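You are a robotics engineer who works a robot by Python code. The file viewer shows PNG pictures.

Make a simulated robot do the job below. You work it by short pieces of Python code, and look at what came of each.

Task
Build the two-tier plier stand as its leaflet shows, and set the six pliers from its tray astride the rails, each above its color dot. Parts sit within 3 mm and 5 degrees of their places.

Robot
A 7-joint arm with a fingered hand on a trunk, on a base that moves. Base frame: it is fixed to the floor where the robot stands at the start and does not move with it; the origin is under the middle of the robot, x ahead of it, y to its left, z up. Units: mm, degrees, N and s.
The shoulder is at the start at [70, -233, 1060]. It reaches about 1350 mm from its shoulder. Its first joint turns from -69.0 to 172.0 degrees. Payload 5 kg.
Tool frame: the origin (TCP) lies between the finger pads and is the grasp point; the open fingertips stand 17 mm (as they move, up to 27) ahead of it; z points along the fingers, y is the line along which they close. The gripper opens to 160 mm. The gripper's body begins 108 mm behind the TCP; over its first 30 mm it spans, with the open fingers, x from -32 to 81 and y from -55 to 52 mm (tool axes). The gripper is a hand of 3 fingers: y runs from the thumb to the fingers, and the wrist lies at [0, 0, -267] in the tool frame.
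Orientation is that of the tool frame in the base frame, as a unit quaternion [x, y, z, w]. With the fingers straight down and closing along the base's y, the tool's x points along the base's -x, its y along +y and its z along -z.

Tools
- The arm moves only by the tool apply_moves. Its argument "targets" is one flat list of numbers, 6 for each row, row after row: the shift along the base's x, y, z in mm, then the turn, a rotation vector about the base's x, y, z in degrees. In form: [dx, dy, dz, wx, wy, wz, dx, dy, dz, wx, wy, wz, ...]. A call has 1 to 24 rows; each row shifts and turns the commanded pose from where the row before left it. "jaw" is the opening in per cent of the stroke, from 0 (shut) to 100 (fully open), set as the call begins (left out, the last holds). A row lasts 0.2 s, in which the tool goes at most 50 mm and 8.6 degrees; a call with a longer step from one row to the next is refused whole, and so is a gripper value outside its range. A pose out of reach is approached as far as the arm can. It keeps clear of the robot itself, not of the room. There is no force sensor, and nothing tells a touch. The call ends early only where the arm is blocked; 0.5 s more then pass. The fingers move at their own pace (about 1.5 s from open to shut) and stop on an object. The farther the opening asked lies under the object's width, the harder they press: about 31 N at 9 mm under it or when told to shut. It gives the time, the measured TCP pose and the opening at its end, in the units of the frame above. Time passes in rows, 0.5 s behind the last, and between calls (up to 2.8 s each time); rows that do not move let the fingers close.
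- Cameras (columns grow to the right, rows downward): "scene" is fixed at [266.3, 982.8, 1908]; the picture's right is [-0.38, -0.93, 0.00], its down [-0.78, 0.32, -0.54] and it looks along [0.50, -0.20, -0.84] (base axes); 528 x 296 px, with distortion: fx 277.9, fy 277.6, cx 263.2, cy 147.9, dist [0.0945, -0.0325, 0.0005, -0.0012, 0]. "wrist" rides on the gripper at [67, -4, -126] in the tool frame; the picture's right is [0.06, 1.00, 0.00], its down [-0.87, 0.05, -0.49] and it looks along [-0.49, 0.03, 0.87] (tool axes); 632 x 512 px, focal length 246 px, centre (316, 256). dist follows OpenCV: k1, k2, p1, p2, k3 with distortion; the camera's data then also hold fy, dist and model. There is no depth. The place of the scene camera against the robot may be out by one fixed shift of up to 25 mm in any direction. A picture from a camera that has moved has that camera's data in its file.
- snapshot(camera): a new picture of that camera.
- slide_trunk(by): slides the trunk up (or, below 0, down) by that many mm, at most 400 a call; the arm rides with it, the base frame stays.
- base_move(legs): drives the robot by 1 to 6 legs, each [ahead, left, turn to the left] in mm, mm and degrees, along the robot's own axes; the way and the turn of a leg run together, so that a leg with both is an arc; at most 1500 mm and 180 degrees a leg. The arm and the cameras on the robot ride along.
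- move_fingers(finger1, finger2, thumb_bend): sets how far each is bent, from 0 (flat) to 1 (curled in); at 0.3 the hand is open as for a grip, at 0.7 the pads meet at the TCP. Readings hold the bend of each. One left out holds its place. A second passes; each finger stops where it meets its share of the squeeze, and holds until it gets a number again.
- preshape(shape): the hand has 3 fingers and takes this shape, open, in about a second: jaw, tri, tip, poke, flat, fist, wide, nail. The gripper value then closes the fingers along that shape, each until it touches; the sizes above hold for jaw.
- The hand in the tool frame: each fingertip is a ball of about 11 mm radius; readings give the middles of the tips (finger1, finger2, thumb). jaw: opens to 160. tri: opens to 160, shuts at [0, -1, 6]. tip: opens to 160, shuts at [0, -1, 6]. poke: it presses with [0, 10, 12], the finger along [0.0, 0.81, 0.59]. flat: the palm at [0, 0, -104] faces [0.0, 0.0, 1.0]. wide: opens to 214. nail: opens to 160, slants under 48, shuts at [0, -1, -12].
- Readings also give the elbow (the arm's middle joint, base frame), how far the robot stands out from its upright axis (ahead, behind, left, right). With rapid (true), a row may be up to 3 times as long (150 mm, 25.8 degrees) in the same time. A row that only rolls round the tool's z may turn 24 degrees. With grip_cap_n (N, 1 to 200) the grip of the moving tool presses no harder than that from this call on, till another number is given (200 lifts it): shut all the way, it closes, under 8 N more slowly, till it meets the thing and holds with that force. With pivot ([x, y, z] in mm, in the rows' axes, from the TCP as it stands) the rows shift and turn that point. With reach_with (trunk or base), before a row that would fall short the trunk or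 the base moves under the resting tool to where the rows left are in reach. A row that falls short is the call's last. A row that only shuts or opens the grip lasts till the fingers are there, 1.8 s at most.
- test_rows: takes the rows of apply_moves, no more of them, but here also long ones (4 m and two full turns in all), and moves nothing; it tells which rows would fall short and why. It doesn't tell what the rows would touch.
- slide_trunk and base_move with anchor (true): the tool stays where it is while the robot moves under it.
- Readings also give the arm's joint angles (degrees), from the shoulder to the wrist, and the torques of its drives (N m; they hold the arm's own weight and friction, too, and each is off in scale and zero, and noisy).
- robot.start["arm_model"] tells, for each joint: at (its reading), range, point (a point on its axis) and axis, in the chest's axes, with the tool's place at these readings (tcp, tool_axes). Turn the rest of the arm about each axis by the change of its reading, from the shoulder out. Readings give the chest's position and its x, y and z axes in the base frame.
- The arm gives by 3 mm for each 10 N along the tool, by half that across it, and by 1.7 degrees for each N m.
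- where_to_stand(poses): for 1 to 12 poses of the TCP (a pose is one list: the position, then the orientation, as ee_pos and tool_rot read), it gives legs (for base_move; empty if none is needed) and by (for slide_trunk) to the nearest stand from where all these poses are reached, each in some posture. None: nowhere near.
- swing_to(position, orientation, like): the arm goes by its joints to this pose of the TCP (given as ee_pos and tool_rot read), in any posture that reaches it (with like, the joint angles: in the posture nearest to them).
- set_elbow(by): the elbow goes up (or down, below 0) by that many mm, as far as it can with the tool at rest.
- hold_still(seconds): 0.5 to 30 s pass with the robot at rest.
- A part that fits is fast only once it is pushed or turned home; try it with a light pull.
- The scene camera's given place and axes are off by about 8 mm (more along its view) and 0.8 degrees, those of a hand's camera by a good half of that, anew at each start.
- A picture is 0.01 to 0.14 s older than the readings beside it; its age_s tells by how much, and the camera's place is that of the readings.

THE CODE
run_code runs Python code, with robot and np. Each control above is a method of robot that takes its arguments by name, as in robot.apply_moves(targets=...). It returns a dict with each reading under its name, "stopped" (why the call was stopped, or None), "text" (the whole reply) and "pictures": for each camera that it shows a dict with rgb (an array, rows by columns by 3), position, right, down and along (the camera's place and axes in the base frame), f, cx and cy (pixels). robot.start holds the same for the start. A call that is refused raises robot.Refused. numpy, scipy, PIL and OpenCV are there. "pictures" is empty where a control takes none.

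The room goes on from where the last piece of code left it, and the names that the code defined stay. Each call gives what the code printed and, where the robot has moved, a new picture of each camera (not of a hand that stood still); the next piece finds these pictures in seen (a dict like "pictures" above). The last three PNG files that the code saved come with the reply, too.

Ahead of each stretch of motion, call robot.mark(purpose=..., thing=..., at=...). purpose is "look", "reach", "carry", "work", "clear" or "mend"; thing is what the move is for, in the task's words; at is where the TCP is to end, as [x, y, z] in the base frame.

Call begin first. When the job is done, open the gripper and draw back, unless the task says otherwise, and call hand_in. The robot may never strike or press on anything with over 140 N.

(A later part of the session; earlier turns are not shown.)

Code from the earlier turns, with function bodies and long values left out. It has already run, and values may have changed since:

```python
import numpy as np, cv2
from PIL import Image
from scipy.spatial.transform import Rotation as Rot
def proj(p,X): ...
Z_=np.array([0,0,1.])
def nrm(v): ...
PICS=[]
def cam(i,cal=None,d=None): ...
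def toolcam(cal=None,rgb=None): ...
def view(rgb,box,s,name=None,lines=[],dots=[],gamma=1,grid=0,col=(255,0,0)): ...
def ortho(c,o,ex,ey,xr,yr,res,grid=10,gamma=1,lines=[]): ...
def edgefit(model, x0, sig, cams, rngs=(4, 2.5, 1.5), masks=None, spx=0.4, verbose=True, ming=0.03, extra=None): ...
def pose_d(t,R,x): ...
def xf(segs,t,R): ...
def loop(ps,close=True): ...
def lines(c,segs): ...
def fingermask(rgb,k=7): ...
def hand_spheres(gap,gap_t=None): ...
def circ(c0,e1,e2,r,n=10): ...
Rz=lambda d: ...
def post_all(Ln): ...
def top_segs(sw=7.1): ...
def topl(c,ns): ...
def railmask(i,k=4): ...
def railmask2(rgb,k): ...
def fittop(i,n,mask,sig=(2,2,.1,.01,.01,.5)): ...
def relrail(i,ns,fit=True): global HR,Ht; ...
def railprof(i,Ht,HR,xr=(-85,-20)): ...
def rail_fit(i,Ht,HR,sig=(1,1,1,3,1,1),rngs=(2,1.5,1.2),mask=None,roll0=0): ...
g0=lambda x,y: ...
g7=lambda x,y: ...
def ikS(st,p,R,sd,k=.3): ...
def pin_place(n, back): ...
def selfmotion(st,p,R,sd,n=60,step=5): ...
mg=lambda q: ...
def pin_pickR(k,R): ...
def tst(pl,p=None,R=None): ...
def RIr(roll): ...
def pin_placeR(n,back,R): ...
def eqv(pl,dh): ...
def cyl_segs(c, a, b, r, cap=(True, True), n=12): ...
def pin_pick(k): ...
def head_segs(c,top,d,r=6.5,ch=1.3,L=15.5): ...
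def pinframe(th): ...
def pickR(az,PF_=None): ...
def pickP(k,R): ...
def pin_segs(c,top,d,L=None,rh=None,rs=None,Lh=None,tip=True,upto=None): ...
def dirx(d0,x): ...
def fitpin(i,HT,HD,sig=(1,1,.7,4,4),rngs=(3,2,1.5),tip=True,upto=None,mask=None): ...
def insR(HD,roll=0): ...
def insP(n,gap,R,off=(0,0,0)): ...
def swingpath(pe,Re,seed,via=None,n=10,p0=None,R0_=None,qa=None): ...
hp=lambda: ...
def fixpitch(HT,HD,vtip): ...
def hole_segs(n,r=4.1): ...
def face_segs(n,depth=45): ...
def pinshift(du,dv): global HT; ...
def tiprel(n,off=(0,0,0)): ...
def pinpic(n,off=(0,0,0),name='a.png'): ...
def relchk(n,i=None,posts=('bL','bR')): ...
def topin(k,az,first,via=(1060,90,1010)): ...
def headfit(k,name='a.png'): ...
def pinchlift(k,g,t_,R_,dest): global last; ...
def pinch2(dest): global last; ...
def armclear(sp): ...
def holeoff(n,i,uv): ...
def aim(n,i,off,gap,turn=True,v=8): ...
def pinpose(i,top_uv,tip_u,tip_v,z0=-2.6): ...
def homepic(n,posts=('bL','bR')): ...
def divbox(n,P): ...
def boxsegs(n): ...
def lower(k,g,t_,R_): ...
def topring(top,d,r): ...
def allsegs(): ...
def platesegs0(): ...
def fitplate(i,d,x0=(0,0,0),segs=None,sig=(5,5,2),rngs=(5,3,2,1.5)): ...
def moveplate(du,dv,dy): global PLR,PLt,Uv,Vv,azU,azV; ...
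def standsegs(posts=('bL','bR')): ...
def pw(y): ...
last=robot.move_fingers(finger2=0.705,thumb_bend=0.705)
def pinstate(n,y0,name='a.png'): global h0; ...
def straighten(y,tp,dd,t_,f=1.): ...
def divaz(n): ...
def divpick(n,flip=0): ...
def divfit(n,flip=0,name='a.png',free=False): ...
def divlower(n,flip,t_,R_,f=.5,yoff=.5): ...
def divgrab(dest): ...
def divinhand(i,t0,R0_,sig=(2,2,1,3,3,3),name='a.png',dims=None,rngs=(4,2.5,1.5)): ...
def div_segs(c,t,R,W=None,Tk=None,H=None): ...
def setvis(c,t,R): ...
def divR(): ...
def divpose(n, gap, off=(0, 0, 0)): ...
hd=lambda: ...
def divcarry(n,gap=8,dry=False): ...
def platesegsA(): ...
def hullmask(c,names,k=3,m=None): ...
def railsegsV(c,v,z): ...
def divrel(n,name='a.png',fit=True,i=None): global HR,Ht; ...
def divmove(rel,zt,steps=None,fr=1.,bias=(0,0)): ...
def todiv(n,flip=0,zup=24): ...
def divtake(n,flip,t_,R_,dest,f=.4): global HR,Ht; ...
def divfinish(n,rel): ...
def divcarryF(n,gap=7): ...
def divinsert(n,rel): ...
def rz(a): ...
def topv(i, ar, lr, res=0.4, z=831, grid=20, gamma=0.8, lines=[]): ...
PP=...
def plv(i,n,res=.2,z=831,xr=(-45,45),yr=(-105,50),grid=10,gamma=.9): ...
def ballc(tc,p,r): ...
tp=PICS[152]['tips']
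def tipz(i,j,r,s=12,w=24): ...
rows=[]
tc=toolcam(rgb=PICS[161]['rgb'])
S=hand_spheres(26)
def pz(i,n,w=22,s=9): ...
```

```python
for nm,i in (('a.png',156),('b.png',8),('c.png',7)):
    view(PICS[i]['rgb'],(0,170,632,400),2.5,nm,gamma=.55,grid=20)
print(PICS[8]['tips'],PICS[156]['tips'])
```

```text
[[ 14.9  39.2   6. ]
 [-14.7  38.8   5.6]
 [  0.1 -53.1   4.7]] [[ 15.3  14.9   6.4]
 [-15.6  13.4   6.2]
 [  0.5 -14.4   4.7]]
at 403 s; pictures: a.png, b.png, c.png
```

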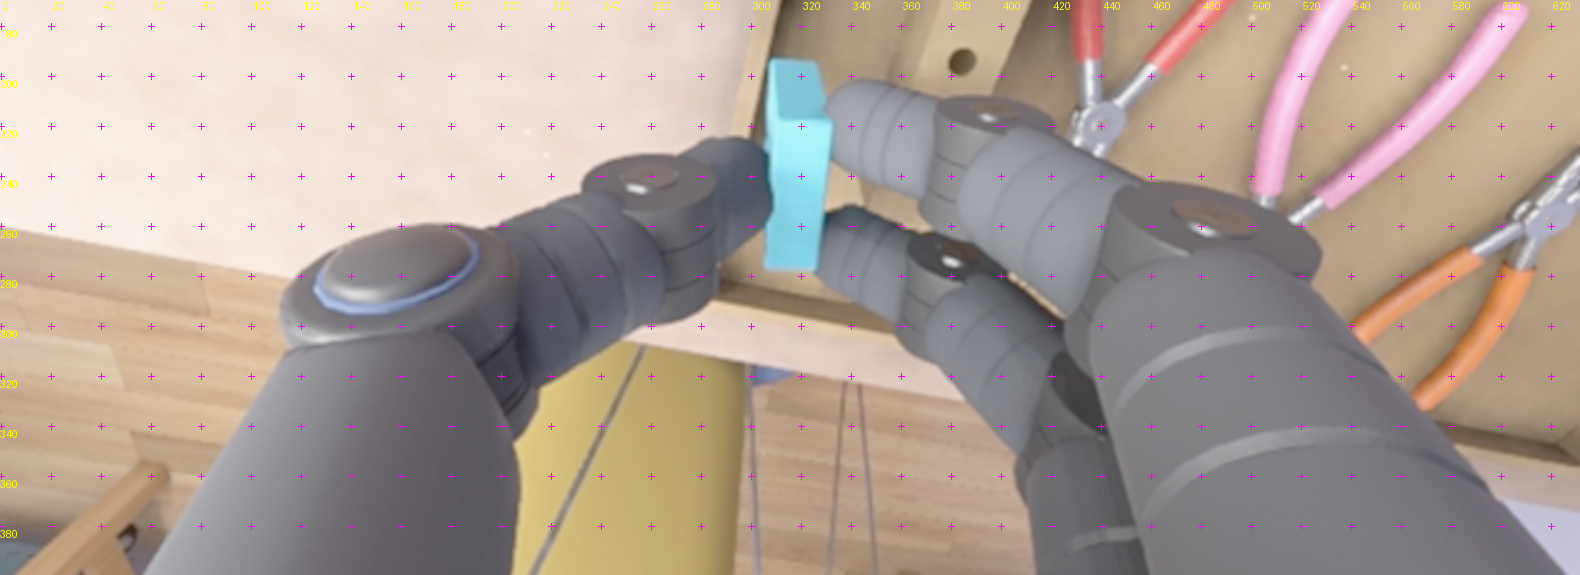

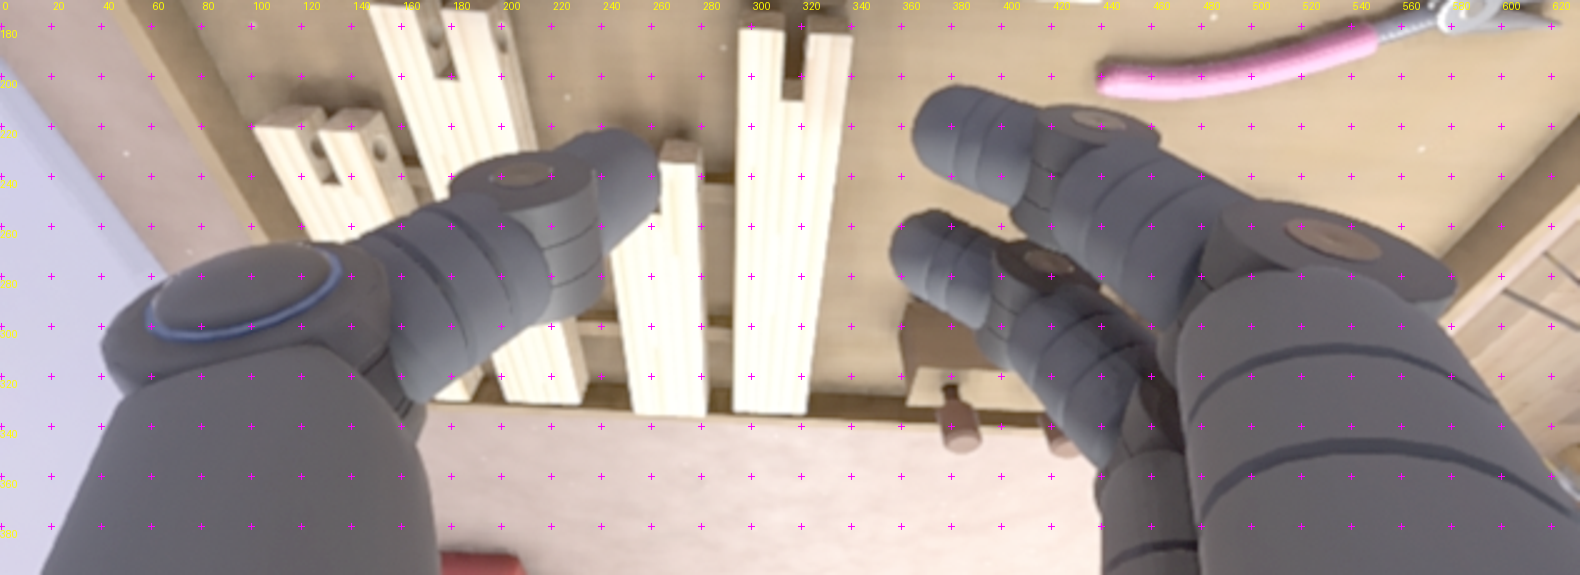

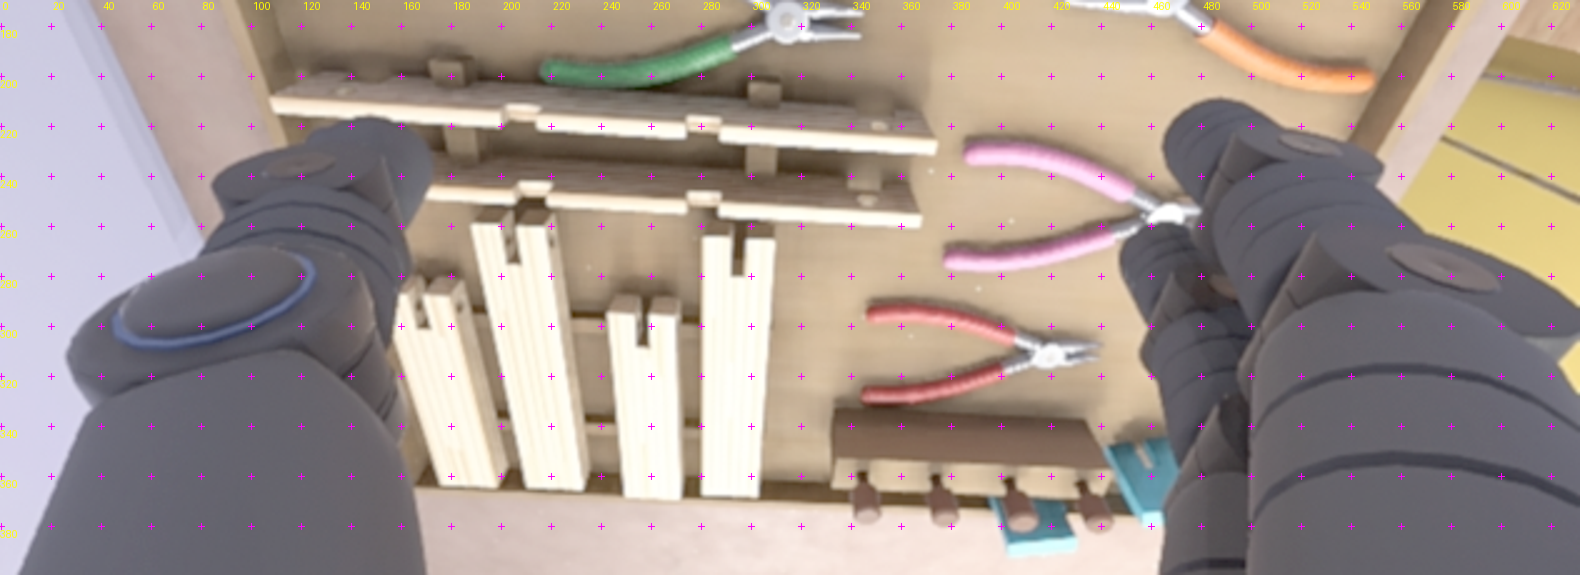

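```python
tc=toolcam()
def zp(x,y): return np.array([x/2.5-.5,y/2.5-.5+170])
def onx(uv,x):
    d=tc['along']+tc['right']*(uv[0]-tc['cx'])/tc['f']+tc['down']*(uv[1]-tc['cy'])/tc['f'];return tc['position']+d*(x-tc['position'][0])/d[0]
caps={156:dict(f1D=(995,116),f2D=(958,255),f1P=(1210,219),tD=(650,179),tP=(398,268)),
      8:dict(f1D=(1098,121),f2D=(1048,263),f1P=(1331,239),tD=(521,175),tP=(247,290)),
      7:dict(f1D=(1309,145),f1P=(1440,266),tD=(297,165),tP=(218,296))}
for h in (10,11,12,13,14):
    print('h',h)
    for i,cc in caps.items():
        tp=PICS[i]['tips'];o={k:onx(zp(*v),{'f1':15,'f2':-15}.get(k[:2],0)+h)[1:].round(1) for k,v in cc.items()}
        print(i,{k:v.tolist() for k,v in o.items()},'L',[round(float(np.linalg.norm(a-b)),1) for a,b in ((o['f1D'],tp[0,1:]),(o['f1D'],o['f1P']),(o['tD'],tp[2,1:]),(o['tD'],o['tP']))])
for nm,a,b,x in (('tP',(281,312),(518,272),14),('tD',(583,188),(717,178),13),('f1D',(935,112),(1054,124),27),('f1P',(1112,205),(1321,250),28)):
    print(nm,onx(zp(*a),x),onx(zp(*b),x))
```

```text
h 10
156 {'f1D': [34.1, -10.2], 'f2D': [33.3, -10.3], 'f1P': [52.4, -45.4], 'tD': [-28.0, -13.1], 'tP': [-56.8, -44.5]} L [25.4, 39.7, 22.4, 42.6]
8 {'f1D': [53.3, -9.7], 'f2D': [51.5, -11.6], 'f1P': [65.9, -49.1], 'tD': [-51.2, -14.2], 'tP': [-72.6, -50.8]} L [21.1, 41.4, 19.0, 42.4]
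7 {'f1D': [88.2, -15.8], 'f1P': [75.3, -54.3], 'tD': [-90.6, -15.0], 'tP': [-75.1, -52.3]} L [21.8, 40.6, 19.4, 40.4]
h 11
156 {'f1D': [33.1, -13.0], 'f2D': [32.7, -11.9], 'f1P': [50.8, -47.3], 'tD': [-27.6, -15.0], 'tP': [-55.8, -45.8]} L [26.6, 38.6, 23.7, 41.8]
8 {'f1D': [51.7, -12.5], 'f2D': [50.6, -13.1], 'f1P': [64.0, -50.9], 'tD': [-50.3, -16.2], 'tP': [-71.3, -52.1]} L [22.3, 40.3, 21.1, 41.6]
7 {'f1D': [85.7, -18.5], 'f1P': [73.1, -55.9], 'tD': [-88.9, -16.9], 'tP': [-73.7, -53.5]} L [24.8, 39.5, 21.5, 39.6]
h 12
156 {'f1D': [32.0, -15.8], 'f2D': [32.1, -13.4], 'f1P': [49.3, -49.2], 'tD': [-27.1, -17.0], 'tP': [-54.8, -47.2]} L [28.0, 37.6, 25.1, 41.0]
8 {'f1D': [50.1, -15.4], 'f2D': [49.8, -14.7], 'f1P': [62.1, -52.6], 'tD': [-49.4, -18.1], 'tP': [-70.0, -53.3]} L [24.0, 39.1, 23.1, 40.8]
7 {'f1D': [83.2, -21.1], 'f1P': [70.9, -57.6], 'tD': [-87.3, -18.9], 'tP': [-72.4, -54.7]} L [27.8, 38.5, 23.7, 38.8]
h 13
156 {'f1D': [30.9, -18.7], 'f2D': [31.6, -15.0], 'f1P': [47.7, -51.0], 'tD': [-26.7, -18.9], 'tP': [-53.8, -48.5]} L [29.8, 36.4, 26.6, 40.1]
8 {'f1D': [48.5, -18.2], 'f2D': [48.9, -16.2], 'f1P': [60.1, -54.4], 'tD': [-48.5, -20.0], 'tP': [-68.7, -54.5]} L [25.9, 38.0, 25.1, 40.0]
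7 {'f1D': [80.6, -23.8], 'f1P': [68.8, -59.2], 'tD': [-85.7, -20.8], 'tP': [-71.0, -55.9]} L [31.1, 37.3, 25.9, 38.1]
h 14
156 {'f1D': [29.9, -21.5], 'f2D': [31.0, -16.6], 'f1P': [46.2, -52.9], 'tD': [-26.3, -20.9], 'tP': [-52.9, -49.9]} L [31.7, 35.4, 28.2, 39.4]
8 {'f1D': [47.0, -21.1], 'f2D': [48.1, -17.8], 'f1P': [58.2, -56.2], 'tD': [-47.7, -22.0], 'tP': [-67.4, -55.8]} L [28.2, 36.8, 27.2, 39.1]
7 {'f1D': [78.1, -26.5], 'f1P': [66.6, -60.9], 'tD': [-84.0, -22.7], 'tP': [-69.7, -57.1]} L [34.4, 36.3, 28.1, 37.3]
tP [ 14.   -60.86 -59.46] [ 14.   -37.75 -49.51]
tD [ 13.   -36.95 -23.58] [ 13.   -15.2  -17.15]
f1D [ 27.    21.72 -15.58] [ 27.    41.37 -18.12]
f1P [ 28.    36.72 -48.73] [ 28.    56.87 -57.09]
at 403 s; pictures: none, as the robot has not moved
```

```python
def sidev(i,n,res=.1,xr=(-30,42),yr=(-8,22)):
    # vertical plane through the plier's axis
    a,l,az=PP[n];h=np.array([np.cos(np.radians(az)),np.sin(np.radians(az)),0]);c_=cam(i);d=np.array([a,l,831])-c_['position'];d/=np.linalg.norm(d)
    ex=h-d*(h@d);ex/=np.linalg.norm(ex);ey=np.cross(d,ex);ey*=np.sign(ey[2]);print(n,i,'elev',np.degrees(np.arcsin(-d[2])).round(),'along',round(h@d,2))
    return ortho(c_,np.array([a,l,831.]),ex,ey,xr,(-18,18),res,5,.8)
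Image.fromarray(np.vstack([np.hstack([sidev(1,'blue'),sidev(43,'blue')]),np.hstack([sidev(154,'orange'),sidev(140,'pink')]),np.hstack([sidev(28,'red'),sidev(117,'orange')])])).save('a.png')
Image.fromarray(np.vstack([np.hstack([sidev(65,'red'),sidev(43,'green')]),np.hstack([sidev(129,'orange'),sidev(88,'white')]),np.hstack([sidev(68,'white'),sidev(7,'white')])])).save('b.png')
```

```text
blue 1 elev 34.0 along 0.17
blue 43 elev 34.0 along 0.66
orange 154 elev 28.0 along -0.14
pink 140 elev 42.0 along -0.44
red 28 elev 39.0 along 0.73
orange 117 elev 40.0 along 0.52
red 65 elev 67.0 along 0.03
green 43 elev 64.0 along 0.02
orange 129 elev 72.0 along -0.2
white 88 elev 25.0 along -0.24
white 68 elev 56.0 along -0.55
white 7 elev 56.0 along 0.53
at 403 s; pictures: a.png, b.png
```

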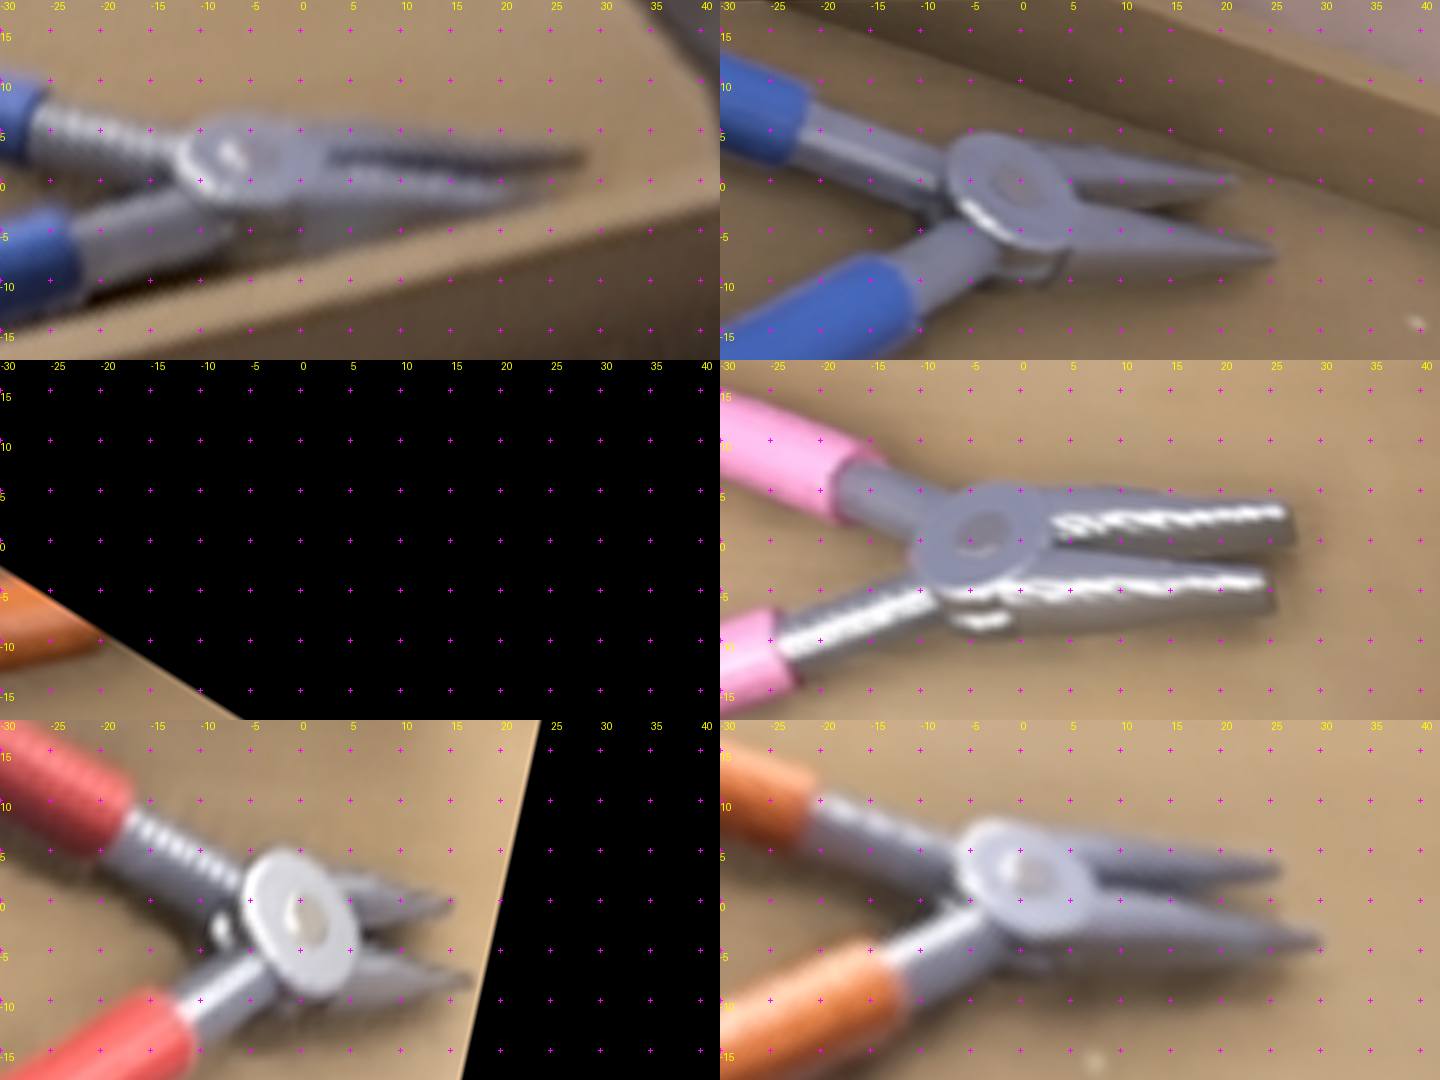

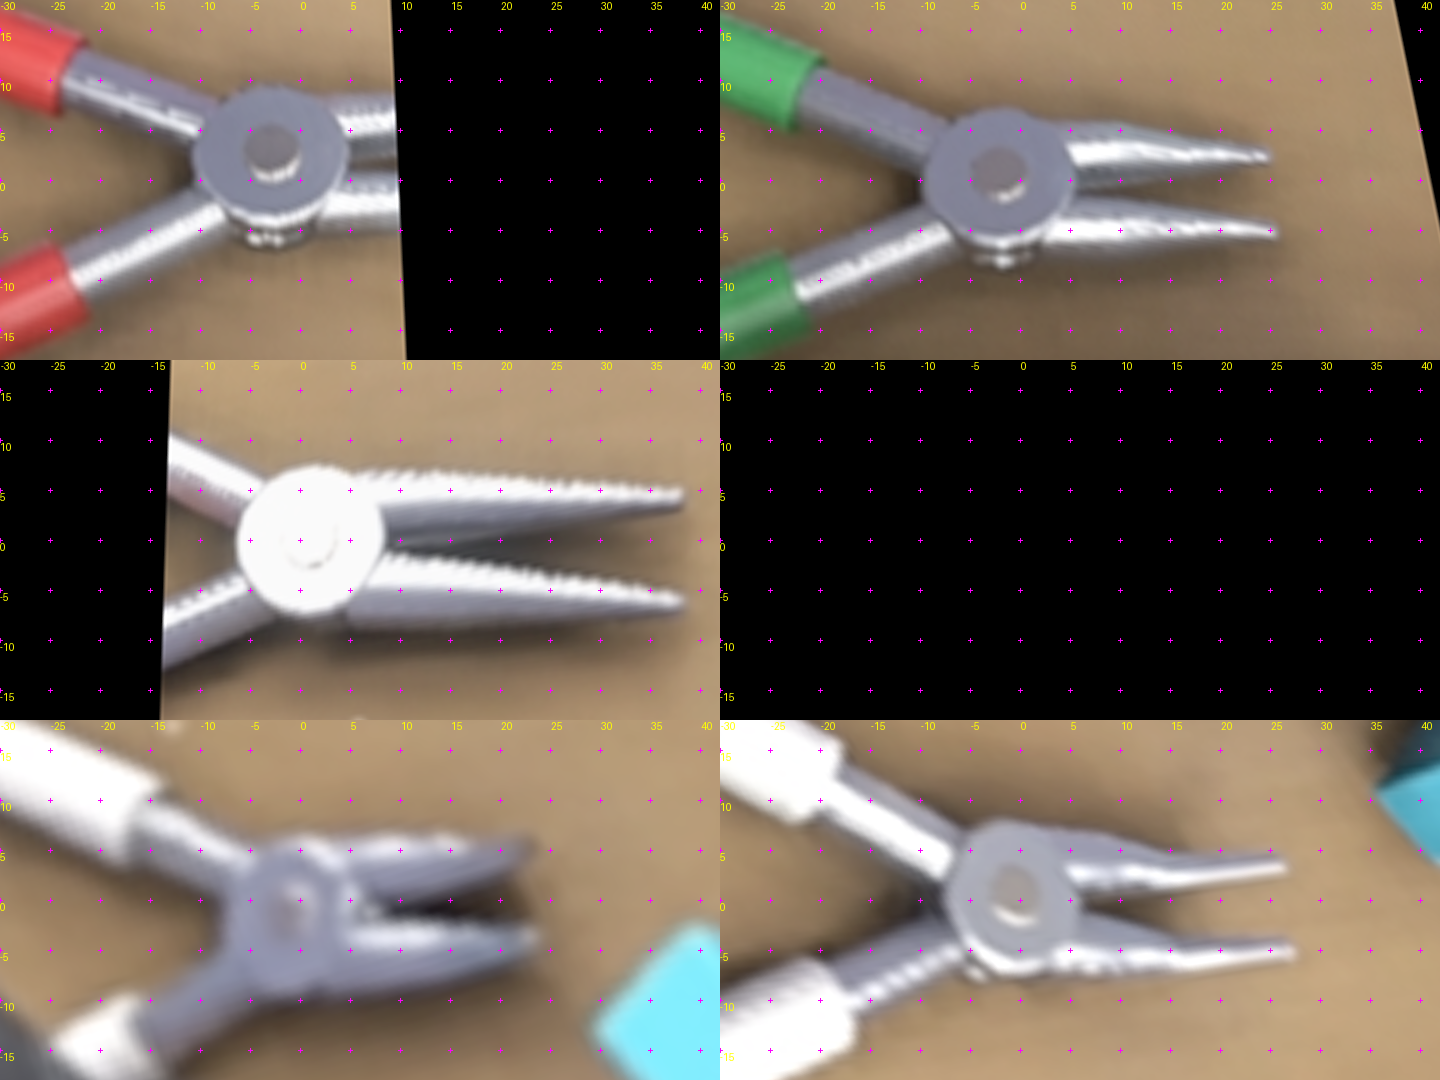

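```python
from scipy.interpolate import CubicSpline
PS=dict(x=np.array([12.,19.5,25,27,26.6]),y0=-21.,y1=-94.,wa=4.5,wb=5.5,rd=7.3,zd=4.,rr=2.8)
KY=np.array([-21.,-40,-60,-80,-91])
def pl_center(S,ys):
    cs=CubicSpline(-KY,S['x'],bc_type='natural');return cs(-ys),-cs(-ys,1)
def pl_segs(c,t,R,S=None,disc=True,ends=True):
    S=S or PS;o=(c['position']-t)@R;out=[];ys=np.linspace(S['y0']-2,S['y1']+S['wa']+1,11);xs,dx=pl_center(S,ys);n_=np.array([0,0,1.])
    for sg in(1,-1):
        P_=np.c_[sg*xs,ys,0*ys];Tn=np.c_[-sg*dx,-np.ones(len(ys)),0*ys];Tn/=np.linalg.norm(Tn,axis=1)[:,None];M=np.cross(Tn,n_)
        d=o-P_;dm=(d*M).sum(1);dn=d[:,2];k_=np.sqrt((S['wa']*dn)**2+(S['wb']*dm)**2)
        off=M*(S['wa']**2*dn/k_)[:,None]-n_*(S['wb']**2*dm/k_)[:,None]
        out+=loop(list(P_+off),False)+loop(list(P_-off),False)
        if ends:
            # rounded end: ellipsoid outline
            ce=np.array([sg*pl_center(S,np.array([S['y1']+S['wa']]))[0][0],S['y1']+S['wa'],0]);A=np.array([S['wa'],S['wa'],S['wb']]);dd=nrm((o-ce)/A)
            e1=nrm(Tn[-1]-dd*(Tn[-1]@dd));e2=np.cross(dd,e1)
            out+=loop([ce+A*1.02*(e1*np.cos(a)+e2*np.sin(a)) for a in np.radians([-60,-20,20,60])],False)
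            # start of sleeve: visible half of its rim
            x0,d0=pl_center(S,np.array([S['y0']]));c0=np.array([sg*x0[0],S['y0'],0]);t0=nrm(np.array([-sg*d0[0],-1,0]));m0=np.cross(t0,n_);a0=np.arctan2((o-c0)[2]/S['wb'],(o-c0)@m0/S['wa'])
            out+=loop([c0+m0*S['wa']*np.cos(a0+a)+n_*S['wb']*np.sin(a0+a) for a in np.radians([-55,0,55])],False)
    if disc:
        zs=np.sign(o[2]);out+=circ((0,0,zs*S['zd']),(1,0,0),(0,1,0),S['rd']*.98,10)
    return xf(out,t,R)
def plR(az,p=0,r=0):
    h=np.array([np.cos(np.radians(az)),np.sin(np.radians(az)),0]);return np.stack([np.cross(h,Z_),h,Z_],1)@Rot.from_rotvec([p,r,0],degrees=True).as_matrix()
def mkS(x): return dict(x=PS['x']+x[:5],y0=PS['y0']+x[5],y1=PS['y1']+x[6],wa=PS['wa']+x[7],wb=PS['wb']+x[8],rd=PS['rd']+x[9],zd=PS['zd']+x[10],rr=2.8)
def plmask(c,i):
    m=fingermask(c['rgb'],7);return m
PLR_={}
def plfit(n,ids,shape=False,z=830.,name=None):
    cs=[cam(i) for i in ids];a,l,az=PP[n];t0=np.array([a,l,z]);R0_=plR(az);ms=[plmask(c_,i) for c_,i in zip(cs,ids)]
    def mod(x,j):
        t,R=pose_d(t0,R0_,x[:6]);return pl_segs(cs[j],t+x[17+3*j:20+3*j],R,mkS(x[6:17]))
    x=edgefit(mod,np.zeros(17+3*len(ids)),[3,3,3,2,1,3]+[1 if shape else .01]*11+[1.]*3*len(ids),cs,(5,3,2,1.5),masks=ms,verbose=False)
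    t,R=pose_d(t0,R0_,x[:6]);PLR_[n]=(t,R);print(n,'t',t,'az',np.degrees(np.arctan2(R[1,1],R[0,1])).round(1),'pitch/roll',x[3:5],'offs',x[17:].reshape(-1,3).round(1).tolist())
    if shape: print(mkS(x[6:17]))
    ims=[]
    for j,c_ in enumerate(cs[:6]):
        u,v=proj(c_,t-R[:,1]*35)[0].round().astype(int);ims.append(view(c_['rgb'],(u-100,v-100,u+100,v+100),2.3,None,lines=lines(c_,mod(x,j)),dots=[edgefit.E[j][:,1:]] if len(edgefit.E[j]) else []))
    while len(ims)<6: ims.append(ims[0]*0)
    if name: Image.fromarray(np.vstack([np.hstack(ims[:3]),np.hstack(ims[3:])])).save(name)
    return x
xg=plfit('green',[7,44,52,19,119,142],True,name='a.png')
xp=plfit('pink',[80,87,89,142,156,131],True,name='b.png')
```

```text
green t [1274.09  280.95  831.52] az 179.3 pitch/roll [-0.12 -0.36] offs [[-0.8, -0.8, -1.2], [-0.7, -0.0, 1.3], [-0.6, 1.4, -0.8], [-0.2, -0.7, 1.0], [1.2, -1.7, 0.4], [1.3, 1.8, -0.4]]
{'x': array([11.23, 19.65, 25.47, 26.76, 26.18]), 'y0': np.float64(-19.84936222127762), 'y1': np.float64(-93.55228516212459), 'wa': np.float64(4.449851993966192), 'wb': np.float64(2.13317674217761), 'rd': np.float64(7.628865432833525), 'zd': np.float64(2.1834632155529494), 'rr': 2.8}
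pink t [1101.86  355.6   832.03] az -178.8 pitch/roll [0.07 0.19] offs [[0.2, -0.1, -0.0], [1.0, -1.3, 0.0], [-0.2, -0.1, 0.1], [0.9, 1.2, 0.1], [-0.1, 0.8, 1.4], [-1.6, -0.3, -1.3]]
{'x': array([11.36, 19.71, 25.53, 27.18, 26.22]), 'y0': np.float64(-20.18453883822654), 'y1': np.float64(-93.50851134401476), 'wa': np.float64(3.9694482994661637), 'wb': np.float64(2.478780775361512), 'rd': np.float64(7.844487894746694), 'zd': np.float64(2.498919446853861), 'rr': 2.8}
at 403 s; pictures: a.png, b.png
```

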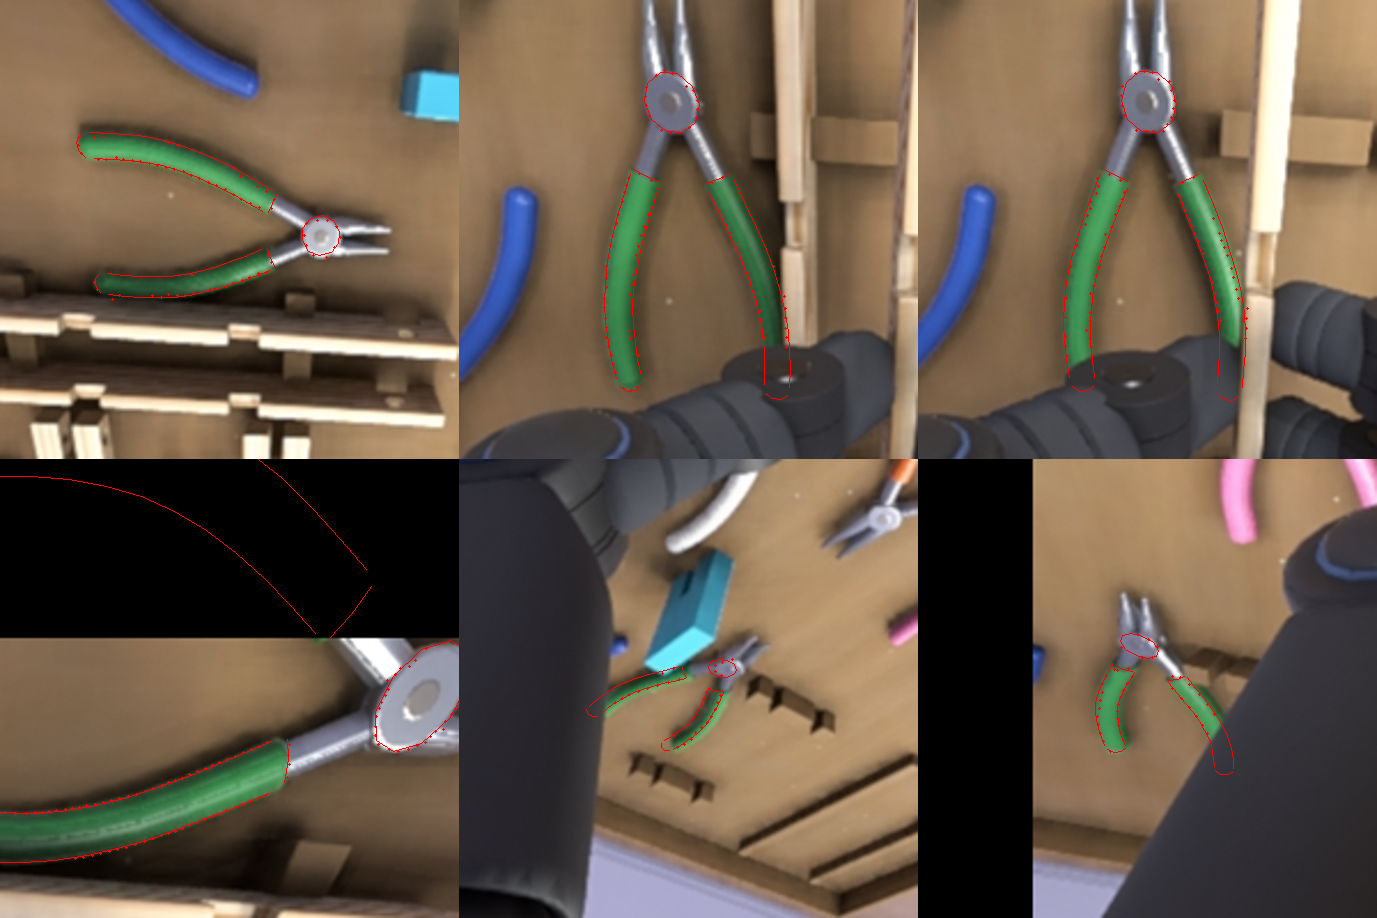

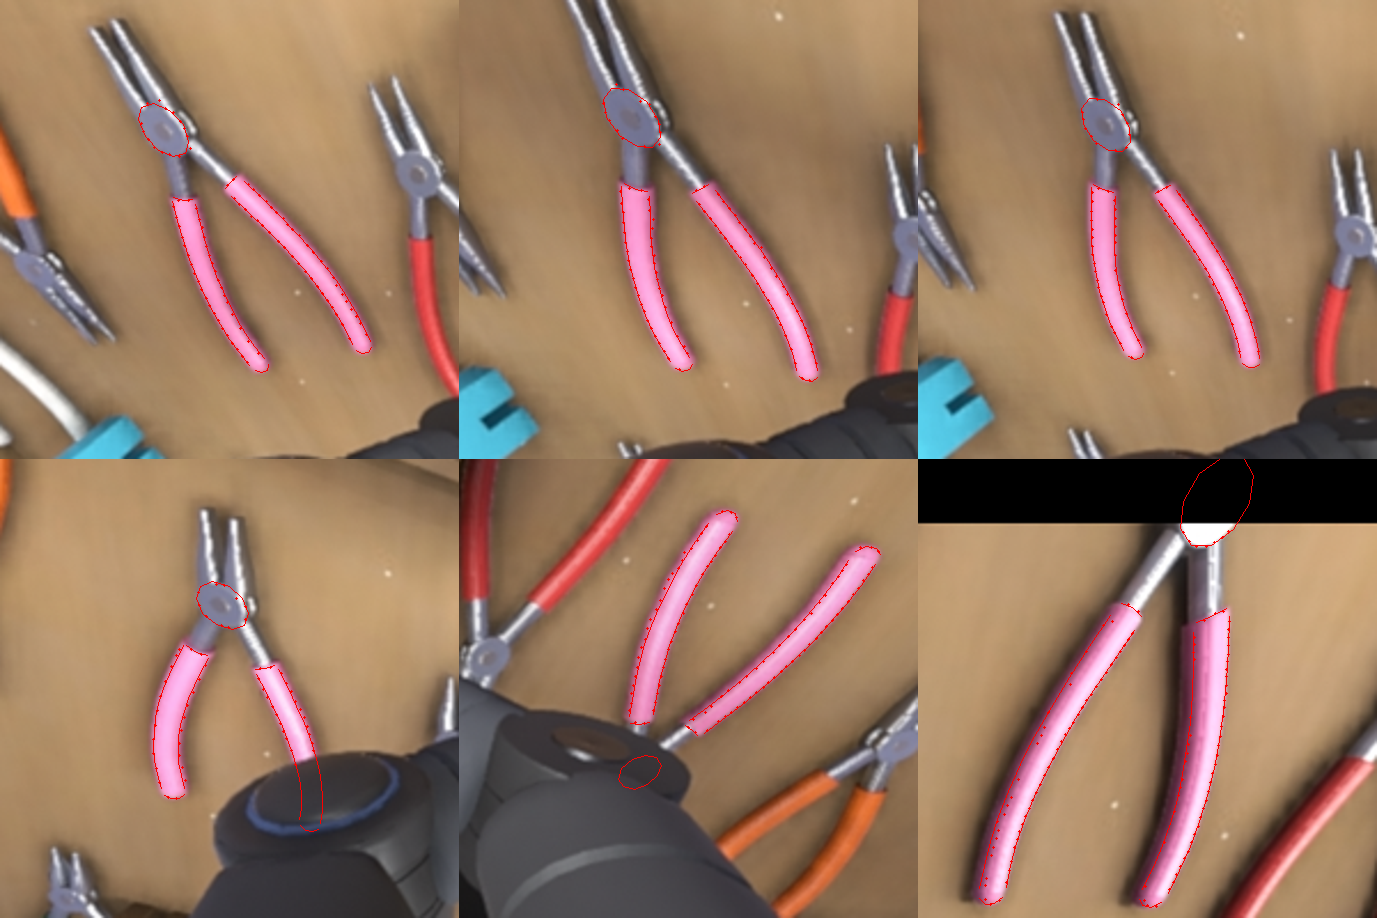

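```python
def member(rgb,n):
    f=rgb.astype(float)+2;s_=f.sum(2);r,g,b=f[...,0]/s_,f[...,1]/s_,f[...,2]/s_
    if n=='green': m=(g-r+.04)/.22
    elif n=='pink': m=(r+b-2*g+.0)/.22
    elif n=='red': m=(r-g-.10)/.25
    elif n=='orange': m=(r-g-.10)/.15
    elif n=='blue': m=(b-r+.05)/.35 if member.bg=='tray' else (b-g-.05)/.2
    else: m=(f.min(2)/255-.35)/.5
    m=(np.clip(m,0,1)*200+30).astype(np.uint8);return np.dstack([m]*3)
member.bg='tray'
Image.fromarray(np.vstack([np.hstack([member(PICS[i]['rgb'],n)[:300] for i,n in row]) for row in (((52,'green'),(87,'pink')),((156,'red'),(127,'orange')),((52,'blue'),(127,'white')))])).save('a.png')
```

```text
at 403 s; pictures: a.png
```

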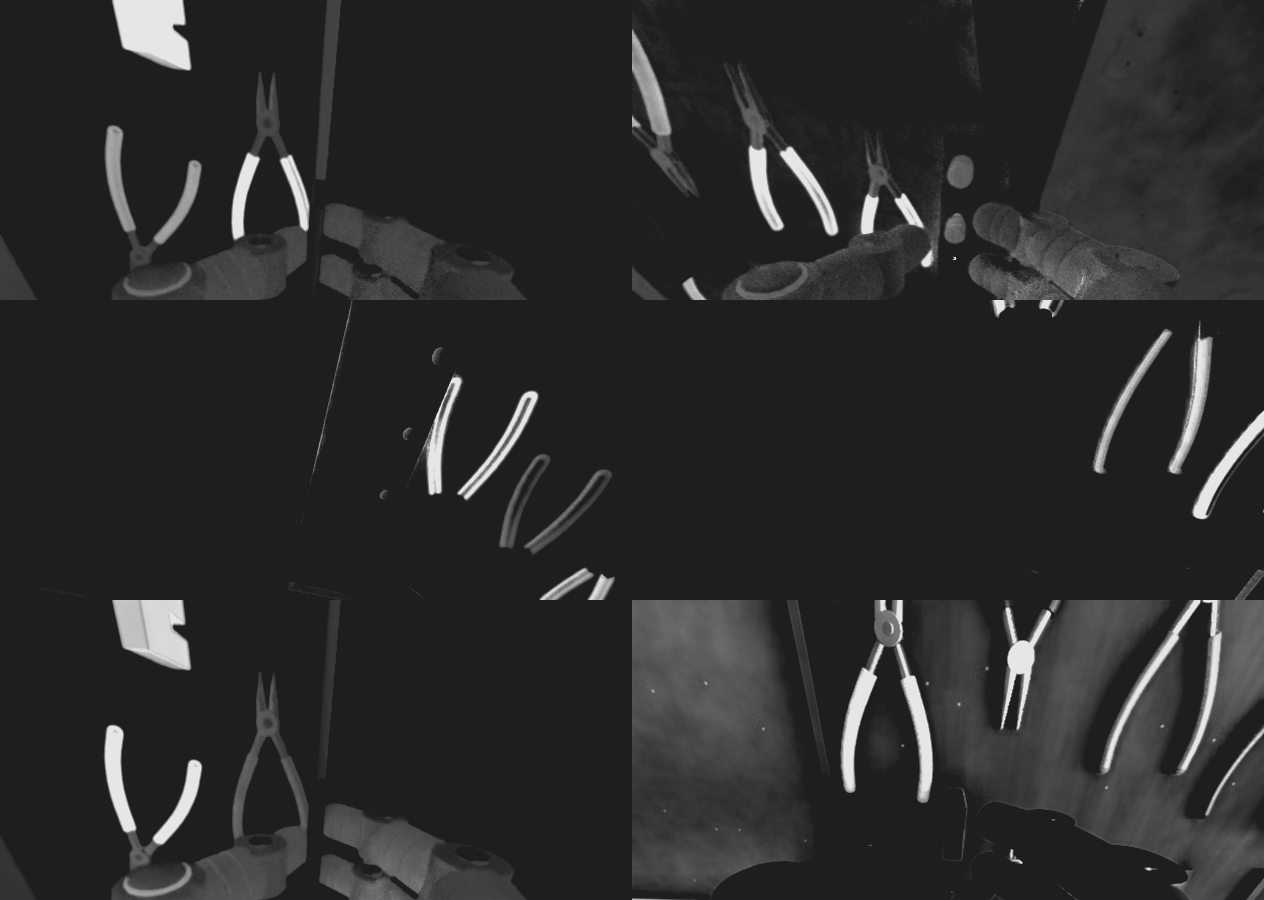

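```python
def member(rgb,n):
    f=rgb.astype(float)+2;s_=f.sum(2);r,g,b=f[...,0]/s_,f[...,1]/s_,f[...,2]/s_
    if n=='green': m=(g-r+.04)/.22 if member.bg=='tray' else (g-np.maximum(r,b)+.01)/.15
    elif n=='pink': m=(r+b-2*g-.01)/.2
    elif n=='red': m=(r+b-2*g-.02)/.26
    elif n=='orange': m=(r+b-2*g-.01)/.12
    elif n=='blue': m=(b-r+.05)/.35 if member.bg=='tray' else (b-g-.05)/.2
    else: m=(b-.25)/.08 if member.bg=='tray' else (f.min(2)/255-.3)/.4
    m=(np.clip(m,0,1)**(1/2.2)*200+30).astype(np.uint8);return np.dstack([m]*3)
member.bg='tray'
PS.update(x=np.array([11.3,19.7,25.5,27,26.2]),y0=-20.,y1=-93.5,wa=4.5,wb=5.,rd=7.6,zd=3.5)
def disc_segs(c,t,R,S=None):
    S=S or PS;zs=np.sign(((c['position']-t)@R)[2]);return xf(circ((0,0,zs*S['zd']),(1,0,0),(0,1,0),S['rd']*.98,10),t,R)
def plfit(n,ids,shape=False,z=830.5,name=None):
    cs=[cam(i) for i in ids];N=len(ids);t0,R0_=PLR_.get(n,(np.array([*PP[n][:2],z]),plR(PP[n][2])));t0=np.array([*t0[:2],z]);R0_=plR(np.degrees(np.arctan2(R0_[1,1],R0_[0,1])));ms=[plmask(c_,i) for c_,i in zip(cs,ids)]
    cm=[dict(c_,rgb=member(c_['rgb'],n)) for c_ in cs]
    def mod(x,j):
        t,R=pose_d(t0,R0_,x[:6]);k_=j%N;t=t+x[17+3*k_:20+3*k_];S=mkS(x[6:17])
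        return pl_segs(cs[k_],t,R,S,disc=False) if j<N else disc_segs(cs[k_],t,R,S)
    x=edgefit(mod,np.zeros(17+3*len(ids)),[3,3,3,2,1,3]+[1 if shape else .01]*11+[1.]*3*len(ids),cm+cs,(5,3,2,1.5),masks=ms+ms,verbose=False,ming=.06)
    t,R=pose_d(t0,R0_,x[:6]);PLR_[n]=(t,R);print(n,'t',t,'az',np.degrees(np.arctan2(R[1,1],R[0,1])).round(1),'pitch/roll',x[3:5],'offs',x[17:].reshape(-1,3).round(1).tolist())
    if shape: print({k:np.round(v,2).tolist() for k,v in mkS(x[6:17]).items()})
    ims=[]
    for j,c_ in enumerate(cs[:6]):
        u,v=proj(c_,t-R[:,1]*35)[0].round().astype(int);ims.append(view(c_['rgb'],(u-100,v-100,u+100,v+100),2.3,None,lines=lines(c_,mod(x,j)+mod(x,j+N)),dots=[edgefit.E[j][:,1:]] if len(edgefit.E[j]) else []))
    while len(ims)<6: ims.append(ims[0]*0)
    if name: Image.fromarray(np.vstack([np.hstack(ims[:3]),np.hstack(ims[3:])])).save(name)
    return x
xg=plfit('green',[7,44,52,19,119,142],True,name='a.png')
xp=plfit('pink',[80,87,89,142,156,131],True,name='b.png')
xr_=plfit('red',[7,28,80,99,156,152],True,name='c.png')
```

```text
green t [1273.52  281.78  830.65] az 179.4 pitch/roll [-0.16 -0.32] offs [[-0.6, -1.3, 0.4], [-0.1, -1.0, 1.2], [-0.0, 0.3, -1.9], [0.3, -1.4, 0.7], [-0.5, 1.8, -0.1], [0.9, 1.7, -0.3]]
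{'x': [11.4, 19.8, 25.56, 27.06, 26.03], 'y0': -19.93, 'y1': -93.3, 'wa': 4.7, 'wb': 3.83, 'rd': 7.63, 'zd': 3.34, 'rr': 2.8}
pink t [1102.11  355.29  831.04] az -178.7 pitch/roll [0.05 0.15] offs [[0.2, 0.5, 0.6], [0.6, -1.1, 0.1], [-0.6, 0.2, 0.5], [0.8, 0.8, -0.5], [-0.1, 0.3, 0.4], [-1.0, -0.8, -1.1]]
{'x': [11.35, 19.76, 25.5, 27.09, 26.11], 'y0': -19.18, 'y1': -94.38, 'wa': 5.5, 'wb': 4.84, 'rd': 7.78, 'zd': 3.26, 'rr': 2.8}
red t [1132.21  437.81  829.98] az -175.4 pitch/roll [-0.01 -0.17] offs [[-0.0, -0.5, 0.7], [0.3, -0.5, -1.0], [0.2, -1.1, -0.7], [0.6, 1.5, 1.0], [-0.3, -0.4, 0.7], [-0.7, 0.9, -0.8]]
{'x': [11.55, 20.0, 25.78, 27.43, 26.37], 'y0': -19.71, 'y1': -93.95, 'wa': 4.85, 'wb': 4.67, 'rd': 7.65, 'zd': 3.51, 'rr': 2.8}
at 403 s; pictures: a.png, b.png, c.png
```

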